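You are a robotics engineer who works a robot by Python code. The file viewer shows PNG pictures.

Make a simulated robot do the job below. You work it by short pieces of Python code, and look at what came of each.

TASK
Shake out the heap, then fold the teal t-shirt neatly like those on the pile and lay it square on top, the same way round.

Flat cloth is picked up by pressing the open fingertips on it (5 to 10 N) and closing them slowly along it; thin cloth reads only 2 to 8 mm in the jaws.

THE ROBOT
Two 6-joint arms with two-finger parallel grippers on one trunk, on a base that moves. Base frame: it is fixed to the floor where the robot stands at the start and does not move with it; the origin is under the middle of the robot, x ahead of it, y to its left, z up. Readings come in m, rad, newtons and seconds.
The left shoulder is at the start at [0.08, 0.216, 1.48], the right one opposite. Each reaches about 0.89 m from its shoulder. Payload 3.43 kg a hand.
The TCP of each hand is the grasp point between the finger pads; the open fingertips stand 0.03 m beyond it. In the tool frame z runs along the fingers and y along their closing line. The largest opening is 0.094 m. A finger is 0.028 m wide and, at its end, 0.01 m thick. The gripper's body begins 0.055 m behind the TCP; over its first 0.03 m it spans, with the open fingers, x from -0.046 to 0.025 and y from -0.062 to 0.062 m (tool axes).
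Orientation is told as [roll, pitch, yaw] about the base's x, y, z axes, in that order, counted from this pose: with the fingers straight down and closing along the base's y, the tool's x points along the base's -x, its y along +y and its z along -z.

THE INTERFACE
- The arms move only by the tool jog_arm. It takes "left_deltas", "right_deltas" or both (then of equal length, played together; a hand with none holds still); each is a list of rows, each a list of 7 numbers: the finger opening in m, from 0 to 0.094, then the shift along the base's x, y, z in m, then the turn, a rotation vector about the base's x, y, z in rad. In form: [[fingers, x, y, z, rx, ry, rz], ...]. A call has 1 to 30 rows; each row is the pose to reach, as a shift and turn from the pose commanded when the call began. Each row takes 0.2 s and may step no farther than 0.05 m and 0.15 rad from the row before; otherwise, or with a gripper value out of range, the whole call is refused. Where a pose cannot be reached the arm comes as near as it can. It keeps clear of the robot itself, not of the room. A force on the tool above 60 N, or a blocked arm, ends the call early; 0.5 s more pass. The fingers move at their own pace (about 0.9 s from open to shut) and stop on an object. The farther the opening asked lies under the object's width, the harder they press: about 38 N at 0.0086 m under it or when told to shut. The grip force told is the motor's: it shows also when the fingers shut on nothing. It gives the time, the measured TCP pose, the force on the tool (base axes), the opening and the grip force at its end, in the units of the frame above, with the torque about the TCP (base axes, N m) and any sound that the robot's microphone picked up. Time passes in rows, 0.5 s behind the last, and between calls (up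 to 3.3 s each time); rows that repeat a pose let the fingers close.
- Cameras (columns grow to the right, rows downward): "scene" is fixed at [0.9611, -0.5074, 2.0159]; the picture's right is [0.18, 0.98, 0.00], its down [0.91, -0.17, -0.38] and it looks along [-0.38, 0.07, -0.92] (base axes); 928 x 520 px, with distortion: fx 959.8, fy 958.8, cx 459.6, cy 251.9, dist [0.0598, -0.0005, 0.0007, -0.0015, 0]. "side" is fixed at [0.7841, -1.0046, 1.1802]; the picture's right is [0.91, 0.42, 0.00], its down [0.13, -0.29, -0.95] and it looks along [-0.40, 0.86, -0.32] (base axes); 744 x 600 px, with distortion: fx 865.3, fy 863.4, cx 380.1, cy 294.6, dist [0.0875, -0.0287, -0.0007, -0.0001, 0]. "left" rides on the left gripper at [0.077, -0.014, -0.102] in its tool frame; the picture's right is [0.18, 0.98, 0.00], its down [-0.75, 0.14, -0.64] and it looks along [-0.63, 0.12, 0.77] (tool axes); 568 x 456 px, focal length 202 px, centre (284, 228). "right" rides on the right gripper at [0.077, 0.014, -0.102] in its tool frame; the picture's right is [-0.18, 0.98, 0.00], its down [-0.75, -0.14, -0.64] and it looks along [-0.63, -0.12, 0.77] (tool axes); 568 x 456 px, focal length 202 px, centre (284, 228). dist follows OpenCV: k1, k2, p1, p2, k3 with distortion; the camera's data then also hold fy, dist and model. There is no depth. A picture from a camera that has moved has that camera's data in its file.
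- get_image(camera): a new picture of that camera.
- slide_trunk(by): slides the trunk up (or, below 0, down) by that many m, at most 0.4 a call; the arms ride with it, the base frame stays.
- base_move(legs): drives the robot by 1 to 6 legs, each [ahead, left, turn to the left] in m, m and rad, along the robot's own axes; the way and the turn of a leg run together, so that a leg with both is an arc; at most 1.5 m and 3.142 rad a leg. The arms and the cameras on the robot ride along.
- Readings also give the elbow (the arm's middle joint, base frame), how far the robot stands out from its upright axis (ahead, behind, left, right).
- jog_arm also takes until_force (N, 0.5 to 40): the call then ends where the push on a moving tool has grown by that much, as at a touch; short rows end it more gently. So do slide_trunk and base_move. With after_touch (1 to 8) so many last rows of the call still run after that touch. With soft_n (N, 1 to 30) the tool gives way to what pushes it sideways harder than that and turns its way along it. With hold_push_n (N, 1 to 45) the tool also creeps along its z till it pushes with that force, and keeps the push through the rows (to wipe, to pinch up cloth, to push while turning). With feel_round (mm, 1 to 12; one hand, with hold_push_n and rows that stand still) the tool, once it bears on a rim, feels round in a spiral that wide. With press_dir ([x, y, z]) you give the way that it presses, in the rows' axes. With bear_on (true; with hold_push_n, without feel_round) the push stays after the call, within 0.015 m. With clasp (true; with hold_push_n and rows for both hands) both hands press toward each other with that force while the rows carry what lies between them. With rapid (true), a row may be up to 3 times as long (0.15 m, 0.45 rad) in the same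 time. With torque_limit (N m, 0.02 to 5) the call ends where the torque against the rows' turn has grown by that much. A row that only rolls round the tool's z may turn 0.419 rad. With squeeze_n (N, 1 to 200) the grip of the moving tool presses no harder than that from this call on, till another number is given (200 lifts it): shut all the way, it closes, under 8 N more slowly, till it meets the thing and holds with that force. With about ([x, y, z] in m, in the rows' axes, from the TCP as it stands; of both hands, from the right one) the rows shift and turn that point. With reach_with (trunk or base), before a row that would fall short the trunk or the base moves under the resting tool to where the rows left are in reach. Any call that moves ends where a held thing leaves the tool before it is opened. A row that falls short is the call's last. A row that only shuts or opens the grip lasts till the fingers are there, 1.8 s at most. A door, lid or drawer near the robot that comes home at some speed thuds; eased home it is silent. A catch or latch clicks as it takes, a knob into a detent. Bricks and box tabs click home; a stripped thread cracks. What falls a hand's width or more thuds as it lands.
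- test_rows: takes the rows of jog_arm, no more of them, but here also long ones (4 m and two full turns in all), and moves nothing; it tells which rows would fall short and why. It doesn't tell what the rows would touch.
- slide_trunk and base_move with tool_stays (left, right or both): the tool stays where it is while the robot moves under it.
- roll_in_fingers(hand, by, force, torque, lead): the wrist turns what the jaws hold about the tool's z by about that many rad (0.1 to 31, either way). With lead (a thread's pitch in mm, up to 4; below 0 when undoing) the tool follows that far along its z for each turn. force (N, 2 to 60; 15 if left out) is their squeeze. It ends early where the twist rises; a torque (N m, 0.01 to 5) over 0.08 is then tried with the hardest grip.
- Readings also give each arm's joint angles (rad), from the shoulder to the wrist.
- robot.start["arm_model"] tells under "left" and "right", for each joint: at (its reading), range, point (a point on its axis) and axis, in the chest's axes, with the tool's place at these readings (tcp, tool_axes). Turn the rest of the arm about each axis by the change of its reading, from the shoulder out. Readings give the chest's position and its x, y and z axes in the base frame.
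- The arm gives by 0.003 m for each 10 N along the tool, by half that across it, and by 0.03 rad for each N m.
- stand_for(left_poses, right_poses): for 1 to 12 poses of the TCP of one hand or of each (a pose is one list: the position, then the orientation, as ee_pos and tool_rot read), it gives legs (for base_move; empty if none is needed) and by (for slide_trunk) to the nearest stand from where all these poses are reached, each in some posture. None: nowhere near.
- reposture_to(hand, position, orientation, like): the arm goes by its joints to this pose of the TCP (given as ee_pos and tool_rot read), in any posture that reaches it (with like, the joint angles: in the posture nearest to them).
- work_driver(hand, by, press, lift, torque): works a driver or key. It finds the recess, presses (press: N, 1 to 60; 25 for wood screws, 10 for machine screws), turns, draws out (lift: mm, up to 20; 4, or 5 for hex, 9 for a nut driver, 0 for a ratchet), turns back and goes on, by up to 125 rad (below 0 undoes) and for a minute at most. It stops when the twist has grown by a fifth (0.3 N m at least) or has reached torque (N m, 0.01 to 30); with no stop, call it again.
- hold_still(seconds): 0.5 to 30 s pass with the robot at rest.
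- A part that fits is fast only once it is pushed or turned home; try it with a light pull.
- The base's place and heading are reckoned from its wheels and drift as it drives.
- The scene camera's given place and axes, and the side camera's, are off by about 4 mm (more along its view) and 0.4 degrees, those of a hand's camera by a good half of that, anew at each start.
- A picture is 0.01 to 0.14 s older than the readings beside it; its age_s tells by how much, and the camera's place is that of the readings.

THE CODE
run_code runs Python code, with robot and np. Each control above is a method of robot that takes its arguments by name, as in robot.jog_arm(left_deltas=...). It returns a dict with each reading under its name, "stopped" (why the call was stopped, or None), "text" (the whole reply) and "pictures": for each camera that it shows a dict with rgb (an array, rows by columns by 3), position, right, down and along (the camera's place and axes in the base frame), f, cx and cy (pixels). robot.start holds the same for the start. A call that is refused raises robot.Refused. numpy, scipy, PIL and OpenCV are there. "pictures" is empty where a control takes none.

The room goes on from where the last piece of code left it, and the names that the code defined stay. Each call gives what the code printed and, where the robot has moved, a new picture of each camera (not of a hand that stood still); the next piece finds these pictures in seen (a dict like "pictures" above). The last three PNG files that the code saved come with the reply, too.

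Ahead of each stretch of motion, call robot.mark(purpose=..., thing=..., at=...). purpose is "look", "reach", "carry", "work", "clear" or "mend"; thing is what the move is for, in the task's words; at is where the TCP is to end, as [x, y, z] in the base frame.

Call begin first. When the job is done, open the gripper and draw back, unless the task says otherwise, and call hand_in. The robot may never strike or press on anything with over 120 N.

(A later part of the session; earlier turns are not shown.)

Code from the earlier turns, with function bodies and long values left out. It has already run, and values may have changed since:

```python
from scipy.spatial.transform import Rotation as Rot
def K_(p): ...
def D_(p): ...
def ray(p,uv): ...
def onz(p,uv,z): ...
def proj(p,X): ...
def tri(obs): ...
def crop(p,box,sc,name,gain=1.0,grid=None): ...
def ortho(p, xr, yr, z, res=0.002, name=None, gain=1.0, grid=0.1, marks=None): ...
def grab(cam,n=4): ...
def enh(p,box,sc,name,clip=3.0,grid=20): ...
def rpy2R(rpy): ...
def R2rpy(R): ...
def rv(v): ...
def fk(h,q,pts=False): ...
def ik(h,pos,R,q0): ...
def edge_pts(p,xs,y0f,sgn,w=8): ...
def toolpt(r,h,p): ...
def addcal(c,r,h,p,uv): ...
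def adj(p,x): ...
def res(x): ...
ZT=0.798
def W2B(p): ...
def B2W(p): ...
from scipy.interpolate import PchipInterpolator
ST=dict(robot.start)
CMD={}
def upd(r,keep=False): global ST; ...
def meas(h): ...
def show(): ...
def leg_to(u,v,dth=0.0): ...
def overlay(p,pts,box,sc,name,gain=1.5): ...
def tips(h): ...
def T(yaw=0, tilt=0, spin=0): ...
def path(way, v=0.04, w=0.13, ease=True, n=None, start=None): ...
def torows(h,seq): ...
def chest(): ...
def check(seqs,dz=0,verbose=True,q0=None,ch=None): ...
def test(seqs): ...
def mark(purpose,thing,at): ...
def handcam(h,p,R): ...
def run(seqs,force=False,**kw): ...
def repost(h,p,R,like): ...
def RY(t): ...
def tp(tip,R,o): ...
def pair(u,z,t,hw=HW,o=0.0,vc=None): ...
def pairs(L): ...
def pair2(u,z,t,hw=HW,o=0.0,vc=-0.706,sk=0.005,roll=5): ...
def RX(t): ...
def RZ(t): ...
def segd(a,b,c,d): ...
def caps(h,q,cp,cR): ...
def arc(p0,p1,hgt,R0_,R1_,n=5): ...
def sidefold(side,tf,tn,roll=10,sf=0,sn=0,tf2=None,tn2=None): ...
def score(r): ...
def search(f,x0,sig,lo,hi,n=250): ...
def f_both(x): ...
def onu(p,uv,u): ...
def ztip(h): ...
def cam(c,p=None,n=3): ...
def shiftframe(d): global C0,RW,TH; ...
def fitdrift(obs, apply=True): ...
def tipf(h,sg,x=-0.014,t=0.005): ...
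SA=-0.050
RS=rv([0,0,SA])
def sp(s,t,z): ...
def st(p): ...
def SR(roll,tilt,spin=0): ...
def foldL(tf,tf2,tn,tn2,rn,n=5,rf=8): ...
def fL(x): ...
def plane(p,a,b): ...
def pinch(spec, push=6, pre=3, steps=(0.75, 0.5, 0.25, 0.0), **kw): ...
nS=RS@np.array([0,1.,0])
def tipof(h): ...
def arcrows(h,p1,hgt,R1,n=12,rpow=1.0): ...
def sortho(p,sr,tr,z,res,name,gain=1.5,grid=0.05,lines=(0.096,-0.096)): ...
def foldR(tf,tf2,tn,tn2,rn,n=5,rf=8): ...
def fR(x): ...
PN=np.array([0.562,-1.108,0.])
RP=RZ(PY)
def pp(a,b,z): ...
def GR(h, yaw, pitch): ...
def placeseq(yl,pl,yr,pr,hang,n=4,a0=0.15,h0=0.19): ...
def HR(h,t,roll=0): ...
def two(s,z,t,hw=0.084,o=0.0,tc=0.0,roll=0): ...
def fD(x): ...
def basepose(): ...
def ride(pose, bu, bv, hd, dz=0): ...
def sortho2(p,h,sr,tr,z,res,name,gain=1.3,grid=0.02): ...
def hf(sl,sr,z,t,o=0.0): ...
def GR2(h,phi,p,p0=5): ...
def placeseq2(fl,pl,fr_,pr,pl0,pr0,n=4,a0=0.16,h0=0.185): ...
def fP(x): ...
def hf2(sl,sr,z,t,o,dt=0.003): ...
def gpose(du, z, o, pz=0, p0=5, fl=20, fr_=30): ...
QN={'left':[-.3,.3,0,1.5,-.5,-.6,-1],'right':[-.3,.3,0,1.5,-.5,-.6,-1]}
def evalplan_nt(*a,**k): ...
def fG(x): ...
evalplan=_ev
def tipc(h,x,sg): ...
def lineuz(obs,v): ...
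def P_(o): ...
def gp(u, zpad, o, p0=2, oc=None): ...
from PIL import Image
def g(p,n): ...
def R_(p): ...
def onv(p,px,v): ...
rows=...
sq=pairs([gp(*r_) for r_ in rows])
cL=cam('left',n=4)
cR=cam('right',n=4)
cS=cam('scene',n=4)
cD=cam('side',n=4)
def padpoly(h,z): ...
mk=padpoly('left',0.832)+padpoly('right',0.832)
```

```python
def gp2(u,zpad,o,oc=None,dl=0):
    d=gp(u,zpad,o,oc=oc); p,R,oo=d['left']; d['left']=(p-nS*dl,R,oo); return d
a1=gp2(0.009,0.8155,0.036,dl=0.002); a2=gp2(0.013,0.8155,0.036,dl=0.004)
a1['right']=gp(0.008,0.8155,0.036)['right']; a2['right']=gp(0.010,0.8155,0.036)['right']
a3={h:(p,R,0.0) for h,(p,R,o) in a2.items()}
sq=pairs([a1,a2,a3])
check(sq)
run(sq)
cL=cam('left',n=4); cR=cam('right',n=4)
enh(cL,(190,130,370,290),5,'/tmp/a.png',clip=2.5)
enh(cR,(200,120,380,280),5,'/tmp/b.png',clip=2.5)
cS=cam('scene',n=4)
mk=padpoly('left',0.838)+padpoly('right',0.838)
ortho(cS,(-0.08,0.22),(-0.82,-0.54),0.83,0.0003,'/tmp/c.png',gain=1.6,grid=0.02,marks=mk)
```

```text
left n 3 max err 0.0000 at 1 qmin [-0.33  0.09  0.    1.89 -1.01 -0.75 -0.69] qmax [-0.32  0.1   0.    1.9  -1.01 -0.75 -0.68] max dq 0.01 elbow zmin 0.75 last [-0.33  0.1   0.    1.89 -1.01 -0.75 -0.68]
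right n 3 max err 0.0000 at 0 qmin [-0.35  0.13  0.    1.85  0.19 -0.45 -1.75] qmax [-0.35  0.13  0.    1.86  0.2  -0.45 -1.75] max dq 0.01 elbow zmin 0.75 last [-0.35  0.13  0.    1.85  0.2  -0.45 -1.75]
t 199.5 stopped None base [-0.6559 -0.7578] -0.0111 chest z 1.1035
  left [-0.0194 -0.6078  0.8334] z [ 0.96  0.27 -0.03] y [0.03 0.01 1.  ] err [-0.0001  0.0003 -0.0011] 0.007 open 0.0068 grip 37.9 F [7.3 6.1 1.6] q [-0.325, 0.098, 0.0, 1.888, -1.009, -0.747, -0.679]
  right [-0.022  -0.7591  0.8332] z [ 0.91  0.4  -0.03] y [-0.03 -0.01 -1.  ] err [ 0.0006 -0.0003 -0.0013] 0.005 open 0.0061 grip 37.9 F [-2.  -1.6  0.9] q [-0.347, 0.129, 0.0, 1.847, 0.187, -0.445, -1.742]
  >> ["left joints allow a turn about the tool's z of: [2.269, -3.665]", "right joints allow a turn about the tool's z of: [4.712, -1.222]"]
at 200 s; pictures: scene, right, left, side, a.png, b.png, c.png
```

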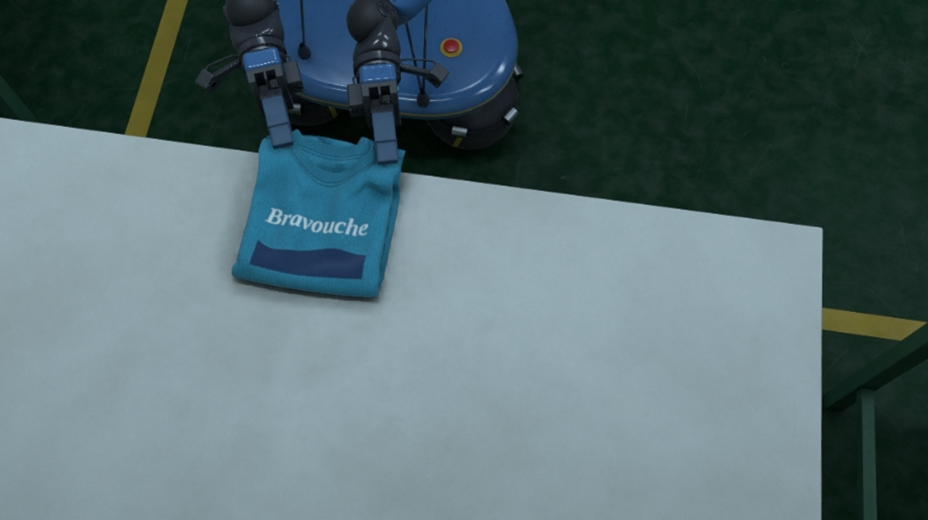

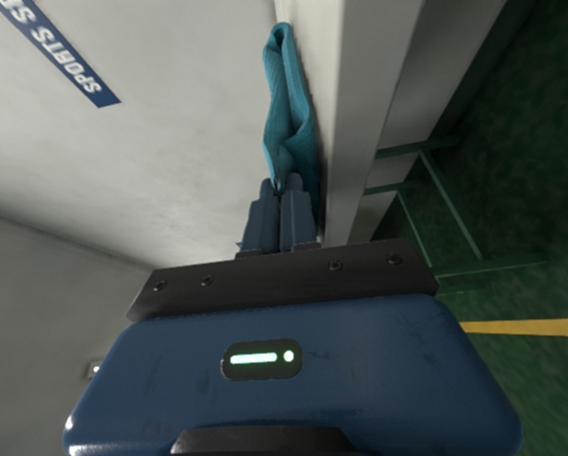

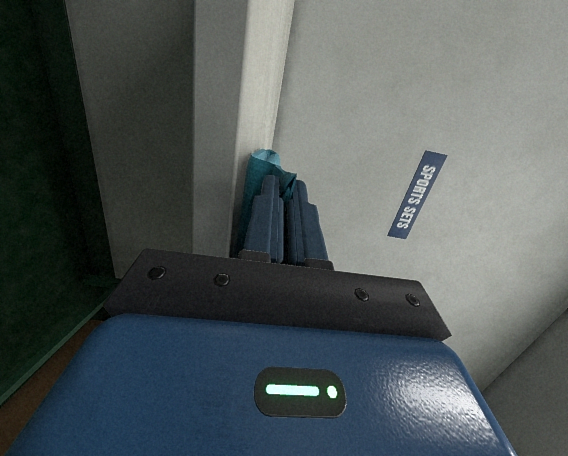

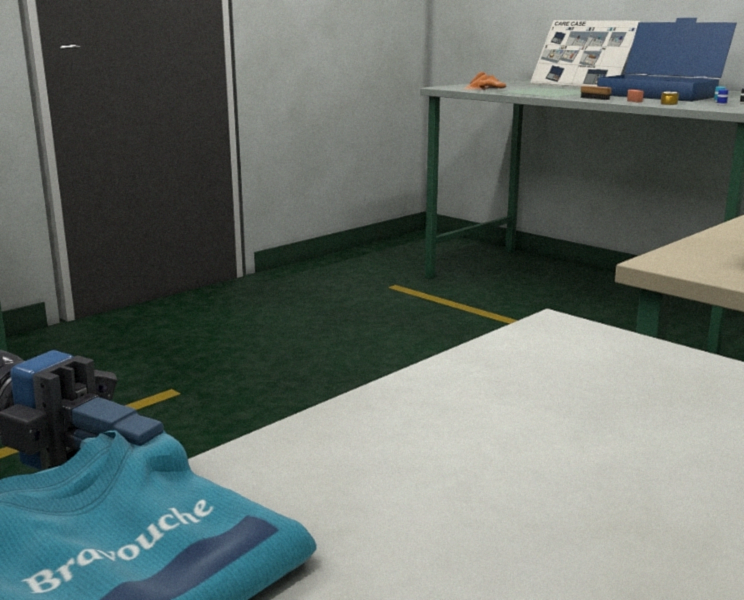

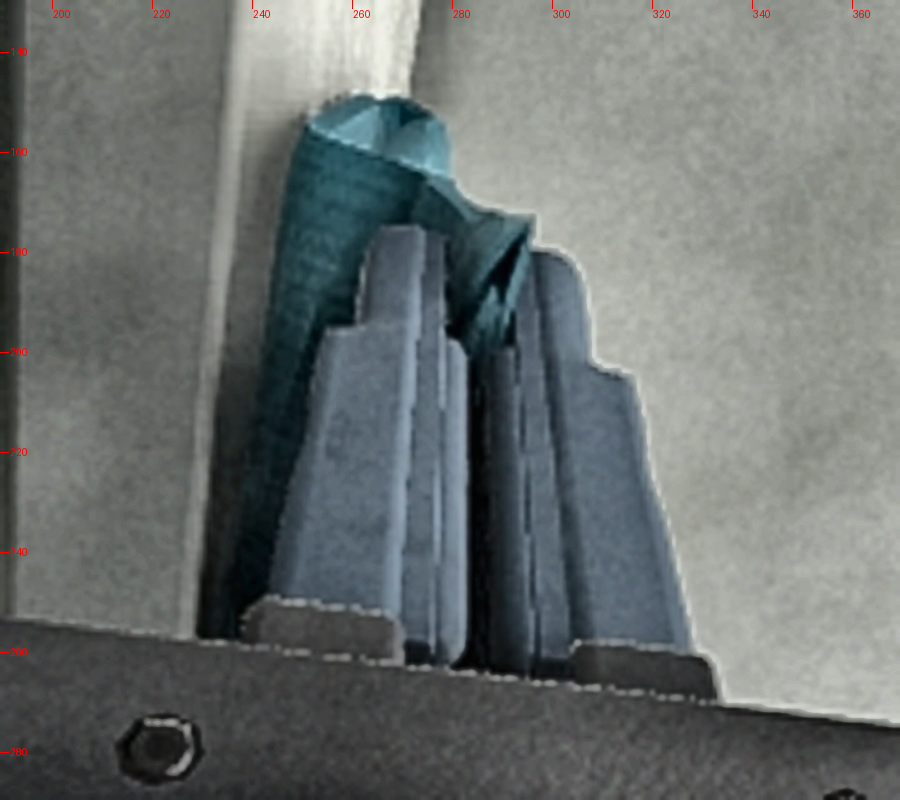

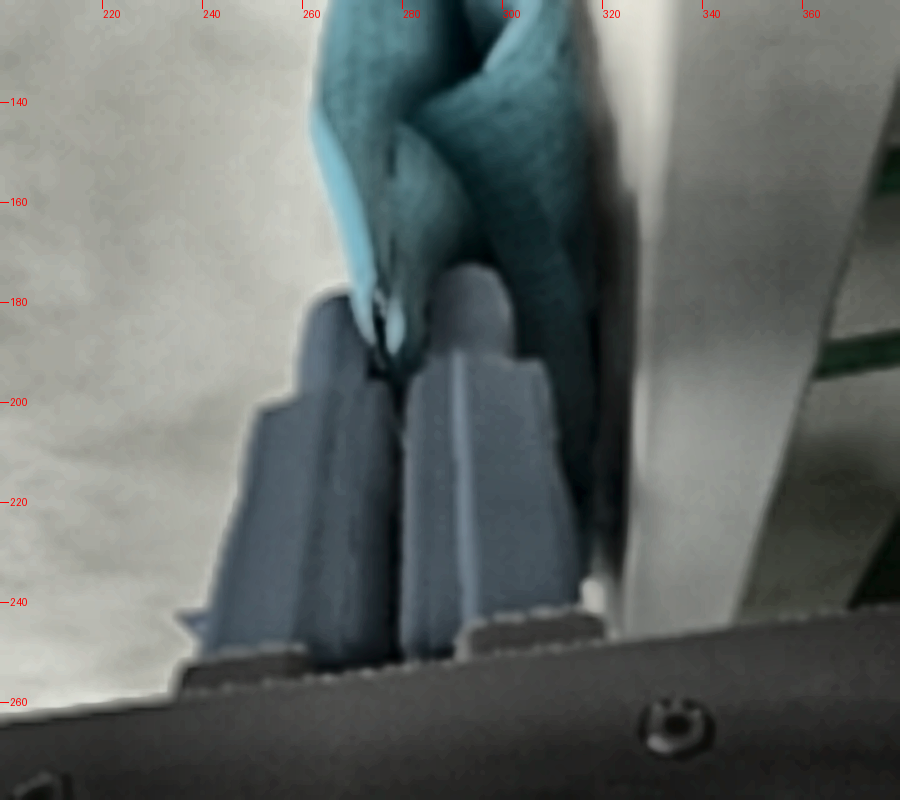

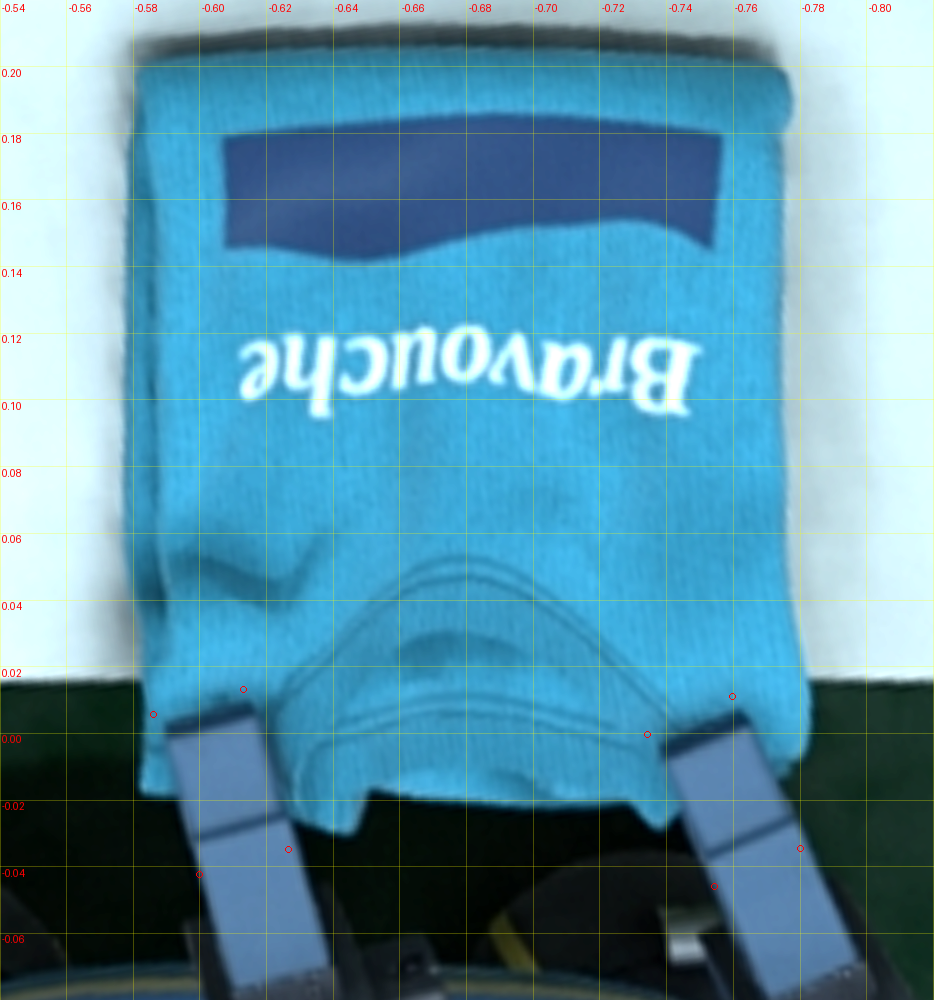

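```python
print(QN); print(np.degrees(SA), PN, ZT)
for h in ('left','right'): print(h,tipof(h), (RS@GR2(h,19,40,2))[:,2].round(2),(RS@GR2(h,19,40,2))[:,1].round(2))
def pseq(fl,pl_,fr_,pr_,pl0,pr0,n=5,a0=0.17,h0=0.20):
    out={'left':[],'right':[]}
    for s in np.linspace(0,1,n):
        ang=np.pi/2*s; a=0.03+a0*(1-np.sin(ang)); z=0.872+h0*np.cos(ang)
        out['left'].append(tp(pp(a,0.080,z),RP@GR2('left',fl,pl0+(pl_-pl0)*s,2),0)); out['right'].append(tp(pp(a,-0.067,z),RP@GR2('right',fr_,pr0+(pr_-pr0)*s,2),0))
    return out
print(evalplan(pseq(19,26,23,72,50,80),-0.195,-0.962,-34,1.12,True))
print(evalplan(pseq(20,30,25,78,49,75),-0.199,-0.928,-36.5,1.15,True))
print(ST['text'])
```

```text
{'left': [-0.3, 0.3, 0, 1.5, -0.5, -0.6, -1], 'right': [-0.3, 0.3, 0, 1.5, -0.5, -0.6, -1]}
-2.8647889756541165 [ 0.562 -1.108  0.   ] 0.798
left [ 0.0095 -0.5997  0.8335] [ 0.72  0.29 -0.63] [ 0.67 -0.02  0.74]
right [ 0.0048 -0.7466  0.8335] [ 0.72  0.29 -0.63] [-0.67  0.02 -0.74]
left [[ 0.04  1.47  0.    0.63  0.45 -1.51 -2.56]
 [ 0.17  1.29  0.    0.93  0.6  -1.61 -2.55]
 [ 0.28  1.13  0.    1.07  0.75 -1.6  -2.59]
 [ 0.36  0.99  0.    1.09  0.88 -1.52 -2.7 ]
 [ 0.4   0.88  0.    0.98  1.02 -1.4  -2.87]]
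right [[-0.5   1.42  0.    0.89 -0.18 -1.91 -0.03]
 [-0.61  1.42  0.    0.82 -0.25 -1.86  0.05]
 [-0.71  1.39  0.    0.73 -0.31 -1.78  0.14]
 [-0.77  1.33  0.    0.64 -0.36 -1.66  0.23]
 [-0.8   1.28  0.    0.51 -0.4  -1.5   0.31]]
(0.0, np.float64(0.0), np.float64(0.037), np.float64(0.182), np.float64(0.05))
left [[ 0.05  1.43  0.    0.59  0.44 -1.41 -2.55]
 [ 0.17  1.25  0.    0.91  0.56 -1.53 -2.56]
 [ 0.27  1.1   0.    1.05  0.69 -1.53 -2.61]
 [ 0.35  0.96  0.    1.06  0.81 -1.46 -2.72]
 [ 0.39  0.87  0.    0.95  0.93 -1.33 -2.88]]
right [[-0.52  1.37  0.    0.86 -0.24 -1.79 -0.09]
 [-0.61  1.37  0.    0.81 -0.27 -1.76  0.01]
 [-0.69  1.33  0.    0.75 -0.28 -1.69  0.11]
 [-0.74  1.26  0.    0.69 -0.29 -1.57  0.19]
 [-0.76  1.19  0.    0.6  -0.29 -1.42  0.26]]
(0.0, np.float64(0.02), np.float64(0.038), np.float64(0.186), np.float64(0.058))
t: 199.5
left_ee_pos: [0.3143, -0.4939, 0.8334]
left_tool_rot: [1.536, -0.005, -1.627]
left_contact_force: [8.9, 3.4, 1.6]
left_wrist_torque: [-0.07, 0.4, -0.49]
left_opening: 0.0068
left_grip_force: 37.9
left_joint angles: [-0.325, 0.098, 0.0, 1.888, -1.009, -0.747, -0.679]
left_elbow: [-0.13, -0.294, 0.747]
right_ee_pos: [0.2624, -0.6361, 0.8332]
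right_tool_rot: [-1.538, 0.0, 1.655]
right_contact_force: [-2.4, -0.9, 0.9]
right_wrist_torque: [0.18, 0.23, 0.15]
right_opening: 0.0061
right_grip_force: 37.9
right_joint angles: [-0.347, 0.129, 0.0, 1.847, 0.187, -0.445, -1.742]
right_elbow: [-0.248, -0.655, 0.749]
left joints allow a turn about the tool's z of: [2.269, -3.665]
right joints allow a turn about the tool's z of: [4.712, -1.222]
trunk travel left (down, up): [-0.433, 0.407]
robot x, y, heading: [-0.3363, -0.4277, -0.344]
stands out: [0.67, 0.39, 0.36, 0.35]
chest position: [-0.3345, -0.4252, 1.1035]
chest axes: [[0.9418, -0.3362, -0.0002], [0.3362, 0.9418, 0.0], [0.0002, -0.0001, 1.0]]
at 200 s; pictures: none, as the robot has not moved
```

```python
from scipy.optimize import minimize
import time
print([ (j['range']) for j in robot.start['arm_model']['left']['joints']] if 'joints' in robot.start['arm_model']['left'] else robot.start['arm_model']['left'].keys())
def wallmax(seq):
    m=0
    for p,R,o in seq['left']:
        m=max(m,(p+R@[.085,-.014,-.11])[0]+.025)
    return m
def cost(x,verbose=False):
    bu,bv,hd,cz,fl,pl_,fr_,pr_,pl0,pr0=x
    s=pseq(fl,pl_,fr_,pr_,pl0,pr0,n=3)
    e,mg,cl,bd,tb=evalplan(s,bu,bv,hd,cz,verbose)
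    w=wallmax(s)
    c=300*e+40*max(0,0.10-mg)+150*max(0,0.03-cl)+100*max(0,0.045-tb)+300*max(0,bu+0.198)+200*max(0,-0.99-bv)+100*max(0,w-0.712)
    c+=((fl-18)/10)**2+((fr_-25)/10)**2+(max(0,pl_-20)/40)**2+(max(0,pr_-20)/45)**2+(max(0,60-pl0)/30)**2+(max(0,60-pr0)/30)**2+(max(0,pr0-88)/10)**2+(max(0,15-pl_)/10)**2
    if verbose: print(e,mg,cl,bd,tb,'wall',round(w,3))
    return c
t0=time.time(); best=[]
for x0 in ([-0.199,-0.928,-36.5,1.15,22,32,25,76,50,75],[-0.199,-0.98,-30,1.12,24,35,22,70,50,78]):
    sc=np.array([.01,.03,4,.03,4,6,4,6,6,6]); x0=np.array(x0,float)
    r=minimize(lambda y:cost(x0+y*sc),np.zeros(10),method='Nelder-Mead',options=dict(maxfev=350,initial_simplex=np.vstack([np.zeros(10),np.eye(10)])))
    x=x0+r.x*sc; print(round(r.fun,2),x.round(3),time.time()-t0); cost(x,True); best.append(x)
```

```text
dict_keys(['at', 'range', 'point', 'axis', 'slides', 'tcp', 'tool_axes'])
1.86 [ -0.198  -0.932 -35.879   1.12   24.594  25.381  29.042  68.515  51.373  87.21 ] 27.66731357574463
left [[ 0.02  1.44  0.    0.69  0.34 -1.45 -2.5 ]
 [ 0.26  1.08  0.    1.16  0.66 -1.53 -2.53]
 [ 0.38  0.82  0.    1.1   0.96 -1.29 -2.79]]
right [[-0.44  1.37  0.    0.98 -0.02 -1.84 -0.01]
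 [-0.69  1.3   0.    0.91 -0.28 -1.73  0.09]
 [-0.81  1.17  0.    0.69 -0.47 -1.47  0.23]]
0.0 0.1 0.038 0.173 0.048 wall 0.708
1.66 [ -0.198  -0.949 -33.585   1.124  22.858  31.915  28.253  67.022  48.967  81.382] 51.806543827056885
left [[ 0.01  1.42  0.    0.69  0.41 -1.45 -2.52]
 [ 0.23  1.11  0.    1.1   0.66 -1.56 -2.57]
 [ 0.35  0.87  0.    1.06  0.87 -1.36 -2.8 ]]
right [[-0.47  1.33  0.    1.05 -0.14 -1.89 -0.04]
 [-0.7   1.28  0.    0.92 -0.35 -1.77  0.08]
 [-0.8   1.16  0.    0.69 -0.5  -1.5   0.25]]
0.0 0.1 0.03 0.172 0.06 wall 0.711
at 200 s; pictures: none, as the robot has not moved
```

```python
HW=0.0735
def hang(u,v,z,yaw,pl_,pr_,fl,fr_,hw=HW):
    M=RZ(yaw); c=np.array([u,v,z])
    return {'left':tp(c+M@[0,hw,0],M@GR2('left',fl,pl_,2),0),'right':tp(c-M@[0,hw,0],M@GR2('right',fr_,pr_,2),0)}
h0=hang(0.0072,-0.6732,0.8335,-1.8,0,0,17.9,25.9)
for h in h0: print(h,(h0[h][0]-CMD[h][0]).round(4),Rot.from_matrix(h0[h][1]@CMD[h][1].T).magnitude())
SP=(-0.20,-0.945,-34.0); DZ=0.025
c=pp(0.195,0.0065,1.088)
hov=hang(c[0],c[1],c[2],-101.5,50,80,23,28)
rd={h:ride(hov[h],*SP,dz=DZ) for h in hov}
cr=(rd['left'][0]+0.03*rd['left'][1][:,2]+rd['right'][0]+0.03*rd['right'][1][:,2])/2; b,th=basepose(); yr=-101.5-SP[2]+np.degrees(th)
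print(cr,yr)
K=np.array([[0.0072,-0.6732,0.8335,-1.8,0,0,17.9,25.9],[0.022,-0.673,0.895,-1.8,12,16,18,26],[0.06,-0.671,0.965,-2,28,38,18,26],[0.11,-0.665,1.022,-8,42,58,19,26],[0.14,-0.655,1.055,-30,48,72,21,27],[cr[0],cr[1],cr[2],yr,50,80,23,28]])
tt=np.array([0,3.3,6.6,9.8,14,21.]); N=22
s=np.linspace(0,1,N+1)[1:]; s=0.45*s+0.55*(0.5-0.5*np.cos(np.pi*s)); 
P=PchipInterpolator(tt,K)(s*tt[-1])
sq=pairs([hang(*p) for p in P])
for h in sq:
    PP=np.array([CMD[h][0]]+[x[0] for x in sq[h]]); RR=[CMD[h][1]]+[x[1] for x in sq[h]]
    print(h,np.linalg.norm(np.diff(PP,axis=0),axis=1).max().round(3),max(Rot.from_matrix(RR[i+1]@RR[i].T).magnitude() for i in range(N)))
Q=check(sq); print(Q['left'][::3].round(2)); print(Q['right'][::3].round(2)); test(sq)
QN0=dict(QN); QN={h:ST[h+'_joint angles'] for h in ('left','right')}
cp,cRr=chest(); print(cp); print(evalplan(sq,cp[0],cp[1],np.degrees(th),cp[2])); QN=QN0
print(leg_to(SP[0],SP[1],np.radians(SP[2])))
```

```text
left [-0. -0.  0.] 0.0006145483078355175
right [ 0.     -0.0001  0.    ] 0.0006145483078356707
[ 0.1488 -0.6534  1.063 ] -68.1363844174991
left 0.036 0.12486642695657552
right 0.034 0.14520908668461338
left n 22 max err 0.0000 at 16 qmin [-0.33  0.12  0.    0.65 -0.95 -1.74 -2.52] qmax [ 0.01  1.46  0.    2.02  0.39 -0.79 -0.76] max dq 0.15 elbow zmin 0.75 last [ 0.01  1.46  0.    0.65  0.39 -1.46 -2.52]
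right n 22 max err 0.0000 at 12 qmin [-0.48  0.15  0.    1.   -0.17 -1.88 -1.71] qmax [-0.26  1.37  0.    1.98  0.24 -0.53 -0.06] max dq 0.2 elbow zmin 0.75 last [-0.48  1.37  0.    1.   -0.17 -1.88 -0.06]
[[-0.33  0.12  0.    1.92 -0.95 -0.79 -0.76]
 [-0.31  0.23  0.    2.   -0.72 -1.03 -1.06]
 [-0.28  0.53  0.    1.96 -0.55 -1.45 -1.36]
 [-0.2   0.95  0.    1.6  -0.4  -1.73 -1.56]
 [-0.1   1.17  0.    1.28 -0.15 -1.68 -1.81]
 [-0.04  1.27  0.    1.08  0.09 -1.59 -2.08]
 [-0.    1.37  0.    0.86  0.27 -1.52 -2.33]
 [ 0.01  1.46  0.    0.65  0.39 -1.46 -2.52]]
[[-0.34  0.15  0.    1.88  0.17 -0.53 -1.71]
 [-0.33  0.28  0.    1.97  0.14 -0.91 -1.59]
 [-0.29  0.62  0.    1.87  0.19 -1.46 -1.43]
 [-0.26  1.09  0.    1.37  0.24 -1.78 -1.22]
 [-0.31  1.32  0.    1.06  0.16 -1.83 -0.86]
 [-0.37  1.34  0.    1.04  0.05 -1.87 -0.5 ]
 [-0.43  1.35  0.    1.03 -0.07 -1.88 -0.23]
 [-0.48  1.37  0.    1.   -0.17 -1.88 -0.06]]
every row is in reach
[-0.655  -0.7548  1.1035]
(0.0, np.float64(0.08), np.float64(0.039), np.float64(0.095), np.float64(-0.1))
[0.4979556876897298, -0.04362582592678083, -0.5823049422843265]
at 200 s; pictures: scene, side
```

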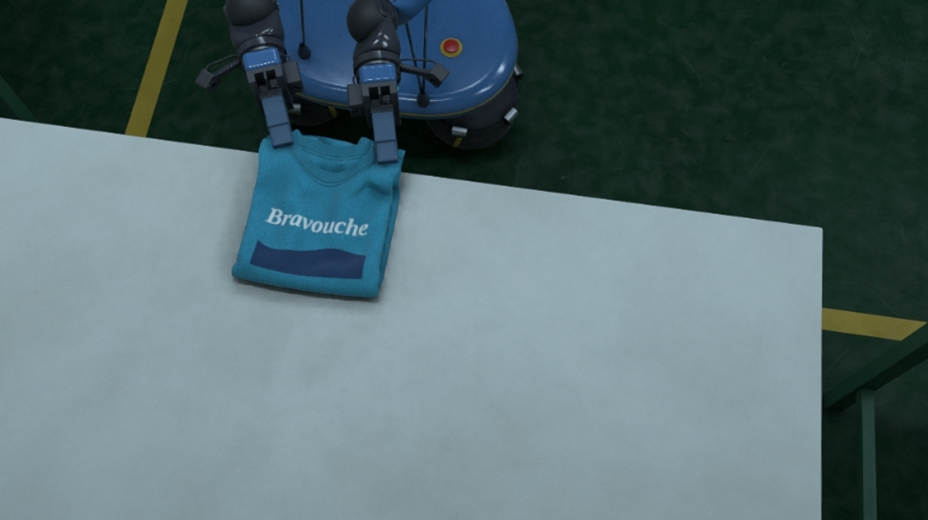

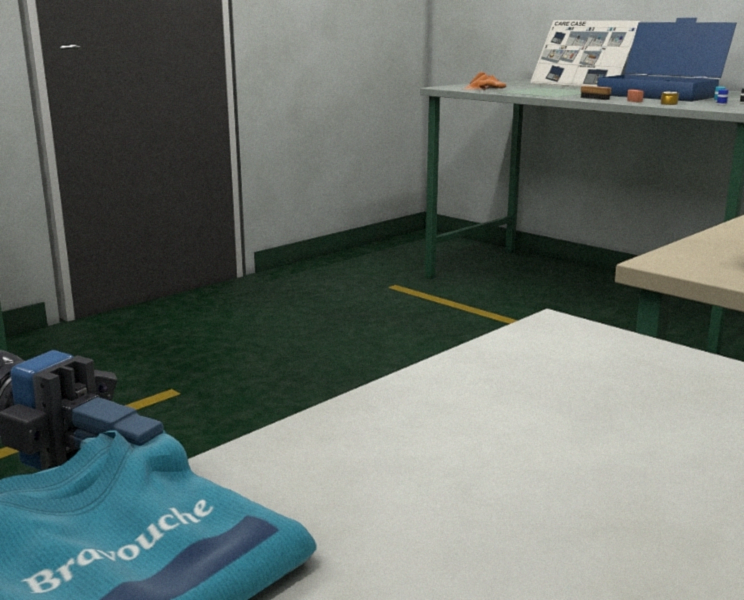

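```python
N=24
s=np.linspace(0,1,N+1)[1:]; s=0.45*s+0.55*(0.5-0.5*np.cos(np.pi*s)); 
P=PchipInterpolator(tt,K)(s*tt[-1])
sq=pairs([hang(*p) for p in P])
mark('carry','folded teal t-shirt',pp(0.0,0.0065,0.89))
run(sq)
cL=cam('left',n=4); cR=cam('right',n=4)
Image.fromarray(np.hstack([cL['rgb'],cR['rgb']]).astype(np.uint8)).resize((1704,684),Image.LANCZOS).save('/tmp/a.png')
```

```text
t 205.5 stopped None base [-0.6559 -0.7578] -0.0111 chest z 1.1035
  left [ 0.2    -0.615   1.0831] z [ 0.57 -0.38 -0.73] y [ 0.31 -0.72  0.62] err [ 0.0002 -0.0003 -0.0017] 0.003 open 0.0068 grip 37.8 F [ 1.9  3.3 -0.2] q [0.014, 1.457, 0.0, 0.658, 0.393, -1.457, -2.517]
  right [ 0.0675 -0.6832  1.0877] z [ 0.48  0.06 -0.88] y [-0.39  0.91 -0.14] err [ 0.0012 -0.0005 -0.0016] 0.004 open 0.0061 grip 38.1 F [ 0.5 -1.8  0.2] q [-0.476, 1.368, 0.0, 0.997, -0.166, -1.88, -0.059]
  >> ["left joints allow a turn about the tool's z of: [0.349, -5.411]", "right joints allow a turn about the tool's z of: [2.967, -2.793]"]
at 207 s; pictures: scene, right, left, side, a.png
```

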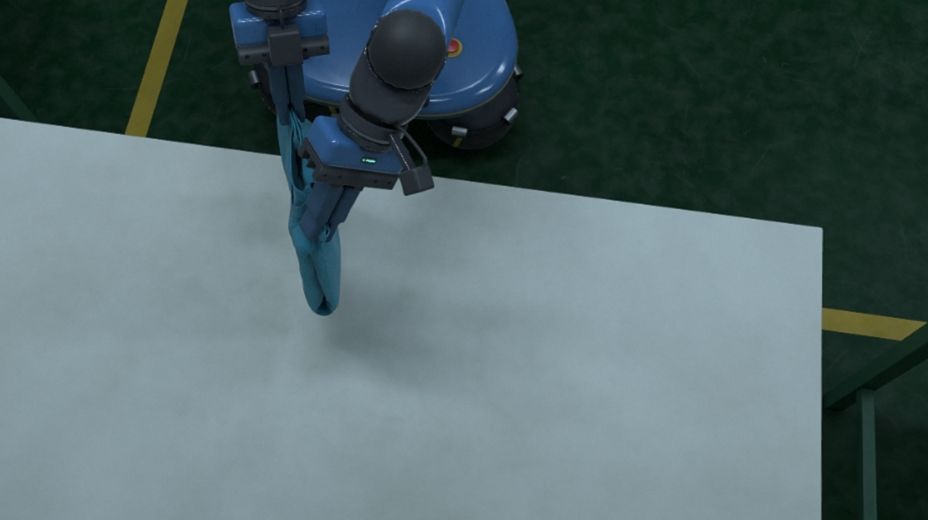

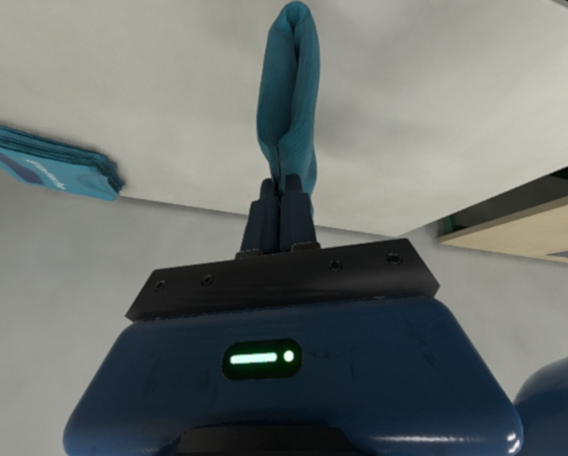

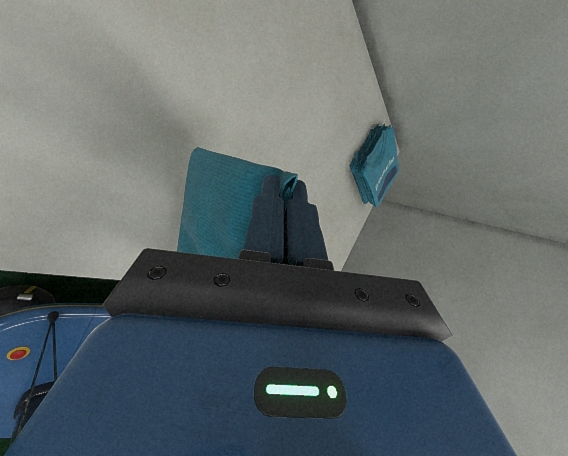

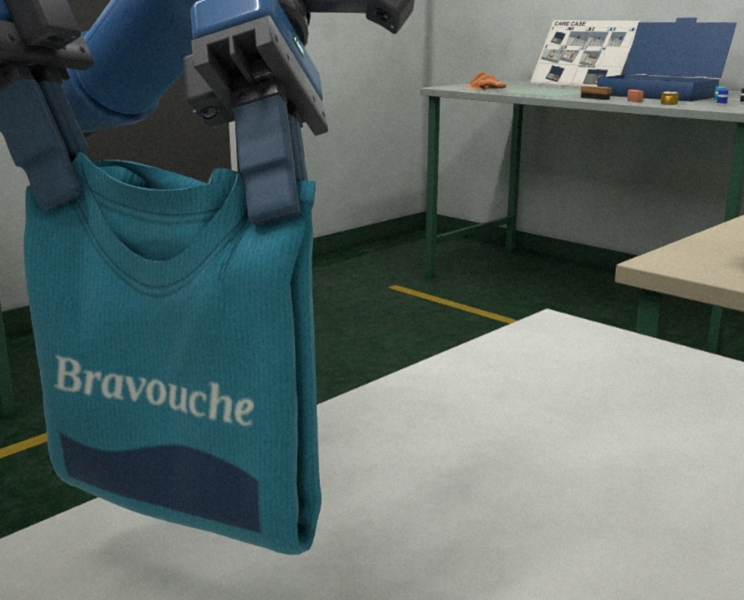

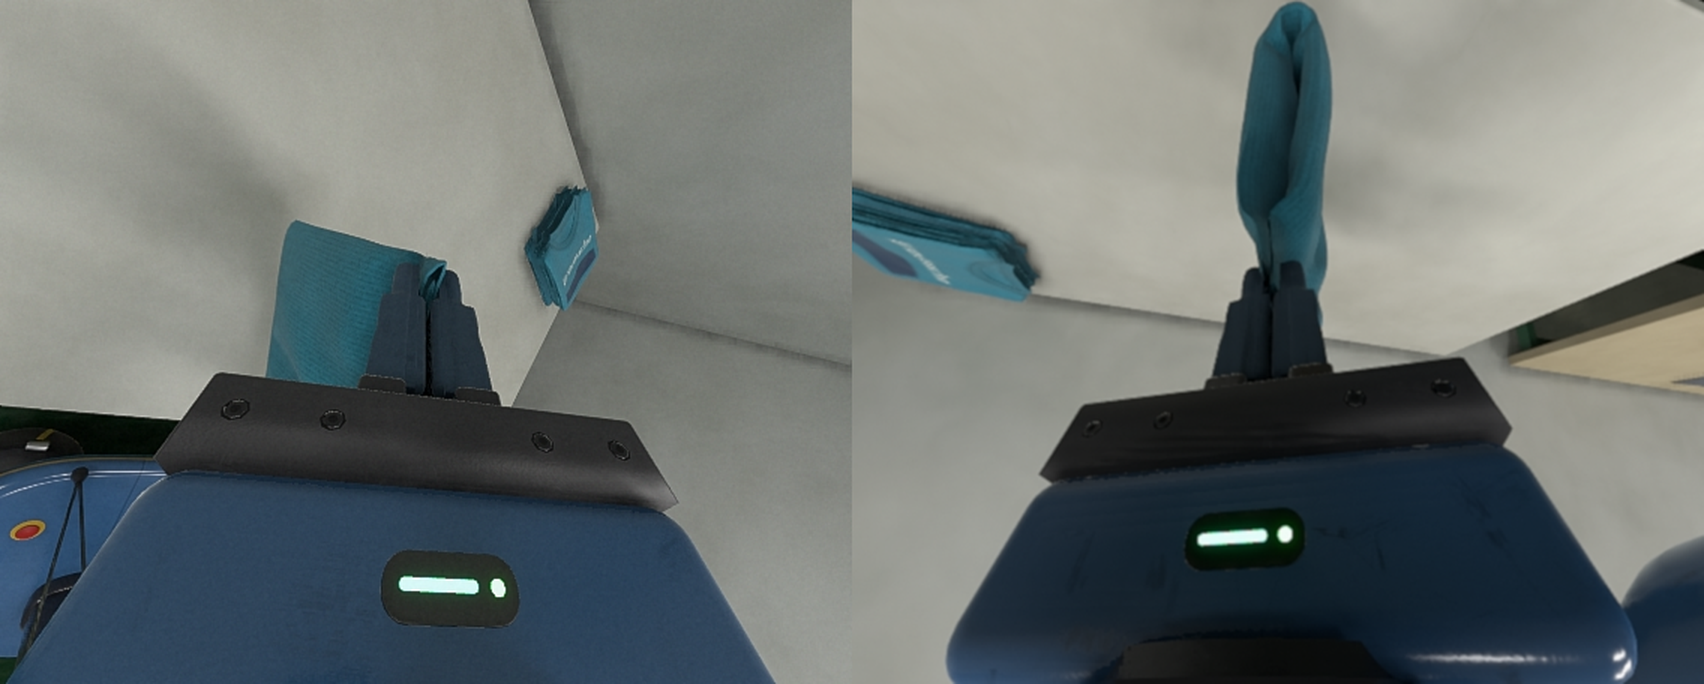

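```python
cS=cam('scene',n=4); cD=cam('side',n=4)
def onu(p,px,u):
    d=ray(p,[px])[0]; o=np.array(p['position']); return (o+d*(u-o[0])/d[0]).round(3)
print('wall corner',onu(cL,(420,210),0.745),onu(cL,(560,241),0.745))
# hanging plane
M=RZ(yr); 
def onplane(p,px,P0,n):
    d=ray(p,[px])[0]; o=np.array(p['position']); return o+d*((P0-o)@n)/(d@n)
for off in (0.0,0.015):
  for px in [(296,553),(150,521),(62,482),(47,440),(320,500),(272,222),(57,205),(221,169),(78,154)]:
    X=onplane(cD,px,cr+M[:,0]*off,M[:,0]); print(off,px,((X-cr)@M).round(3))
# drive
leg=leg_to(SP[0],SP[1],np.radians(SP[2])); b,th=basepose()
for f_ in np.linspace(0,1,9):
    a=leg[2]*f_; V=np.eye(2) if abs(a)<1e-9 else np.array([[np.sin(a),-(1-np.cos(a))],[1-np.cos(a),np.sin(a)]])/a
    d=V@np.array(leg[:2])*f_; bb=b+RZ(np.degrees(th))@np.r_[d,0]; Mr=RZ(np.degrees(a))
    p,R=meas('left'); cam_=p+R@[.085,-.014,-.11]
    print(bb[:2].round(3),'tipL',(bb+Mr@(tipof('left')-b)).round(3),'camL',(bb+Mr@(cam_-b)).round(3),'tipR',(bb+Mr@(tipof('right')-b)).round(3))
enh(cD,(0,130,360,580),2,'/tmp/a.png',clip=2.0)
```

```text
wall corner [ 0.745 -2.164  0.795] [ 0.745 -2.121  1.427]
0.0 (296, 553) [-0.     0.074 -0.227]
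0.0 (150, 521) [ 0.    -0.041 -0.23 ]
0.0 (62, 482) [-0.    -0.116 -0.215]
0.0 (47, 440) [-0.    -0.125 -0.183]
0.0 (320, 500) [-0.     0.092 -0.183]
0.0 (272, 222) [-0.     0.065 -0.004]
0.0 (57, 205) [ 0.    -0.091 -0.008]
0.0 (221, 169) [-0.     0.033  0.025]
0.0 (78, 154) [-0.    -0.07   0.026]
0.015 (296, 553) [ 0.015  0.082 -0.215]
0.015 (150, 521) [ 0.015 -0.029 -0.219]
0.015 (62, 482) [ 0.015 -0.101 -0.204]
0.015 (47, 440) [ 0.015 -0.11  -0.173]
0.015 (320, 500) [ 0.015  0.1   -0.173]
0.015 (272, 222) [ 0.015  0.073 -0.   ]
0.015 (57, 205) [ 0.015 -0.077 -0.004]
0.015 (221, 169) [0.015 0.042 0.028]
0.015 (78, 154) [ 0.015 -0.057  0.029]
[-0.656 -0.758] tipL [ 0.217 -0.626  1.063] camL [ 0.197 -0.514  1.18 ] tipR [ 0.081 -0.681  1.063]
[-0.594 -0.766] tipL [ 0.286 -0.698  1.063] camL [ 0.275 -0.585  1.18 ] tipR [ 0.146 -0.743  1.063]
[-0.533 -0.779] tipL [ 0.35  -0.775  1.063] camL [ 0.347 -0.662  1.18 ] tipR [ 0.207 -0.81   1.063]
[-0.473 -0.796] tipL [ 0.408 -0.857  1.063] camL [ 0.413 -0.743  1.18 ] tipR [ 0.263 -0.881  1.063]
[-0.414 -0.818] tipL [ 0.46  -0.942  1.063] camL [ 0.473 -0.829  1.18 ] tipR [ 0.313 -0.956  1.063]
[-0.357 -0.844] tipL [ 0.505 -1.031  1.063] camL [ 0.527 -0.92   1.18 ] tipR [ 0.358 -1.034  1.063]
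[-0.302 -0.874] tipL [ 0.544 -1.124  1.063] camL [ 0.574 -1.014  1.18 ] tipR [ 0.397 -1.115  1.063]
[-0.25  -0.907] tipL [ 0.576 -1.218  1.063] camL [ 0.614 -1.111  1.18 ] tipR [ 0.431 -1.199  1.063]
[-0.2   -0.945] tipL [ 0.602 -1.315  1.063] camL [ 0.647 -1.211  1.18 ] tipR [ 0.457 -1.286  1.063]
at 213 s; pictures: a.png
```

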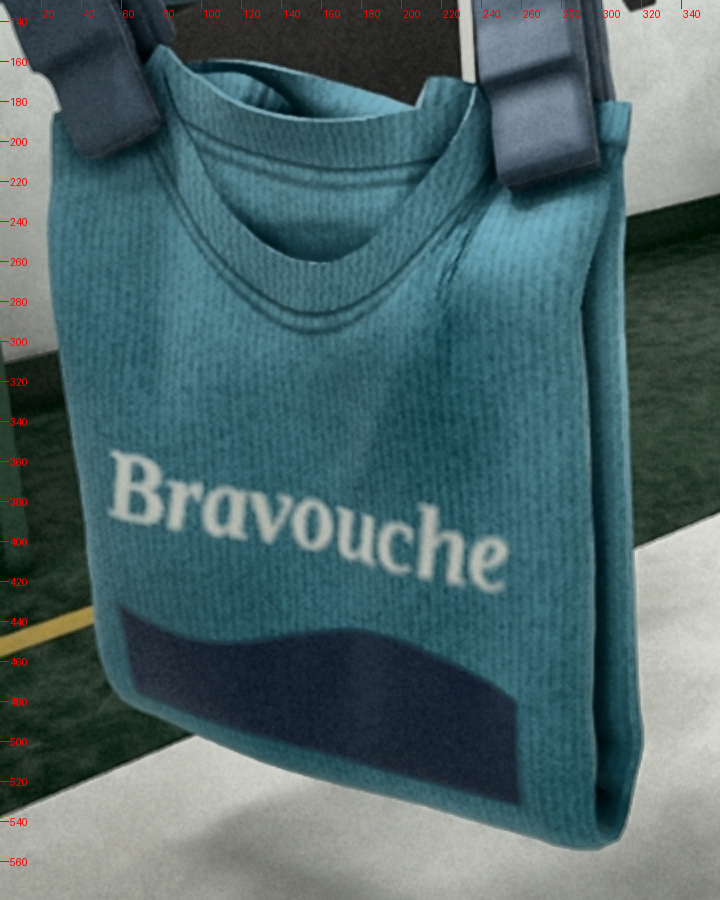

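```python
show()
cS=cam('scene',n=3); cD=cam('side',n=3); cR=cam('right',n=3); cL=cam('left',n=3)
X,e=tri([(cS,(323,312)),(cD,(302,548))]); print('left bottom',X,((X-cr)@M).round(3),e)
X,e=tri([(cR,(295,3)),(cD,(62,482))]); print('right bottom',X,((X-cr)@M).round(3),e)
X,e=tri([(cL,(196,149)),(cD,(305,545))]); print('left bottom',X,((X-cr)@M).round(3),e)
for cz in (1.125,1.135,1.145):
    print(cz,evalplan(pseq(23,30,28,67,50,80,h0=0.215),-0.2,-0.945,-34,cz,True))
Image.fromarray(cD['rgb'].astype(np.uint8)).save('/tmp/a.png')
```

```text
t 205.5 stopped None base [-0.6559 -0.7578] -0.0111 chest z 1.1035
  left [ 0.2    -0.615   1.0831] z [ 0.57 -0.38 -0.73] y [ 0.31 -0.72  0.62] err [ 0.0002 -0.0003 -0.0017] 0.003 open 0.0068 grip 37.8 F [ 1.9  3.3 -0.2] q [0.014, 1.457, 0.0, 0.658, 0.393, -1.457, -2.517]
  right [ 0.0675 -0.6832  1.0877] z [ 0.48  0.06 -0.88] y [-0.39  0.91 -0.14] err [ 0.0012 -0.0005 -0.0016] 0.004 open 0.0061 grip 38.1 F [ 0.5 -1.8  0.2] q [-0.476, 1.368, 0.0, 0.997, -0.166, -1.88, -0.059]
  >> ["left joints allow a turn about the tool's z of: [0.349, -5.411]", "right joints allow a turn about the tool's z of: [2.967, -2.793]"]
left bottom [ 0.2409 -0.6408  0.8584] [ 0.023  0.09  -0.205] [0.0001, 0.0001]
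right bottom [ 0.0547 -0.695   0.8555] [ 0.004 -0.103 -0.207] [0.007, 0.007]
left bottom [ 0.2374 -0.6297  0.8528] [ 0.011  0.091 -0.21 ] [0.0043, 0.0043]
left [[ 0.01  1.49  0.    0.61  0.39 -1.44 -2.53]
 [ 0.13  1.3   0.    0.93  0.53 -1.56 -2.52]
 [ 0.24  1.13  0.    1.09  0.66 -1.56 -2.56]
 [ 0.32  0.98  0.    1.13  0.78 -1.47 -2.66]
 [ 0.35  0.86  0.    1.04  0.9  -1.33 -2.82]]
right [[-0.47  1.38  0.    0.98 -0.16 -1.87 -0.06]
 [-0.6   1.37  0.    0.93 -0.27 -1.84  0.  ]
 [-0.7   1.32  0.    0.87 -0.36 -1.76  0.08]
 [-0.77  1.25  0.    0.78 -0.43 -1.64  0.16]
 [-0.8   1.18  0.    0.65 -0.5  -1.48  0.26]]
1.125 (0.0, np.float64(0.05), np.float64(0.03), np.float64(0.175), np.float64(0.056))
left [[ 0.01  1.46  0.    0.63  0.39 -1.44 -2.53]
 [ 0.13  1.28  0.    0.94  0.53 -1.55 -2.53]
 [ 0.24  1.12  0.    1.09  0.66 -1.55 -2.57]
 [ 0.32  0.96  0.    1.13  0.78 -1.46 -2.67]
 [ 0.35  0.86  0.    1.03  0.91 -1.32 -2.84]]
right [[-0.47  1.36  0.    1.   -0.16 -1.87 -0.06]
 [-0.6   1.35  0.    0.95 -0.27 -1.83  0.  ]
 [-0.7   1.3   0.    0.88 -0.36 -1.75  0.08]
 [-0.77  1.23  0.    0.78 -0.43 -1.63  0.17]
 [-0.8   1.17  0.    0.63 -0.5  -1.46  0.27]]
1.135 (0.0, np.float64(0.06), np.float64(0.03), np.float64(0.174), np.float64(0.056))
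left [[ 0.01  1.43  0.    0.66  0.39 -1.44 -2.53]
 [ 0.13  1.26  0.    0.95  0.53 -1.54 -2.53]
 [ 0.24  1.1   0.    1.1   0.66 -1.53 -2.58]
 [ 0.32  0.95  0.    1.12  0.78 -1.45 -2.69]
 [ 0.35  0.85  0.    1.01  0.91 -1.3  -2.86]]
right [[-0.47  1.33  0.    1.02 -0.16 -1.86 -0.06]
 [-0.6   1.32  0.    0.97 -0.27 -1.83  0.01]
 [-0.7   1.28  0.    0.89 -0.36 -1.74  0.09]
 [-0.77  1.21  0.    0.79 -0.43 -1.61  0.18]
 [-0.8   1.17  0.    0.62 -0.5  -1.44  0.28]]
1.145 (0.0, np.float64(0.04), np.float64(0.03), np.float64(0.173), np.float64(0.056))
at 218 s; pictures: a.png
```

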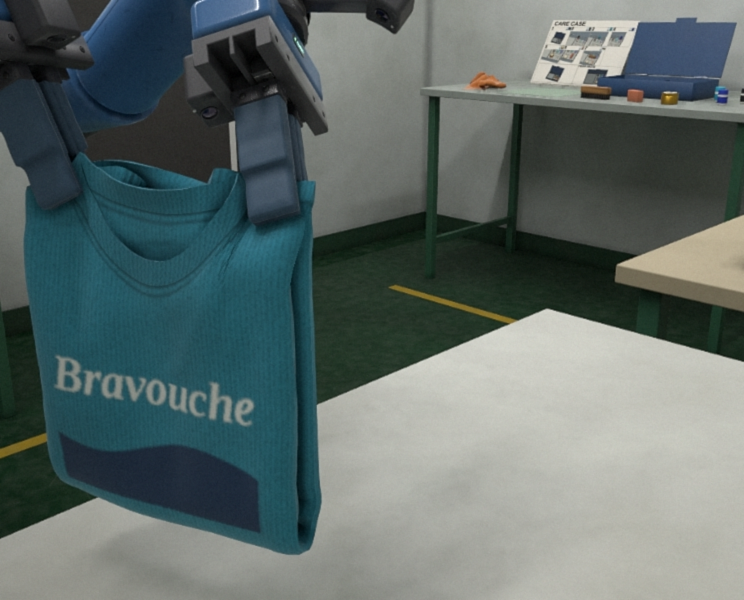

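```python
r=robot.slide_trunk(by=0.032); upd(r)
leg=leg_to(SP[0],SP[1],np.radians(SP[2])); print(leg)
r=robot.base_move(legs=[leg]); upd(r); show()
cL=cam('left',n=3); cR=cam('right',n=3)
Image.fromarray(np.hstack([cL['rgb'],cR['rgb']]).astype(np.uint8)).resize((1704,684),Image.LANCZOS).save('/tmp/a.png')
```

```text
[0.4979556876897298, -0.04362582592678083, -0.5823049422843265]
t 225.6 stopped None base [-0.1949 -0.9495] -0.6011 chest z 1.1322
  left [ 0.5943 -1.3085  1.1149] z [ 0.27 -0.63 -0.73] y [-0.15 -0.77  0.62] err [0. 0. 0.] 0.0 open 0.0068 grip 37.8 F [ 2.9  1.6 -0.6] q [0.014, 1.466, 0.0, 0.653, 0.393, -1.461, -2.515]
  right [ 0.4464 -1.2914  1.1196] z [ 0.43 -0.21 -0.88] y [ 0.19  0.97 -0.14] err [0. 0. 0.] 0.0 open 0.0061 grip 38.4 F [-1.3 -0.5 -1.2] q [-0.476, 1.377, 0.0, 0.99, -0.166, -1.881, -0.061]
at 227 s; pictures: scene, right, left, side, a.png
```

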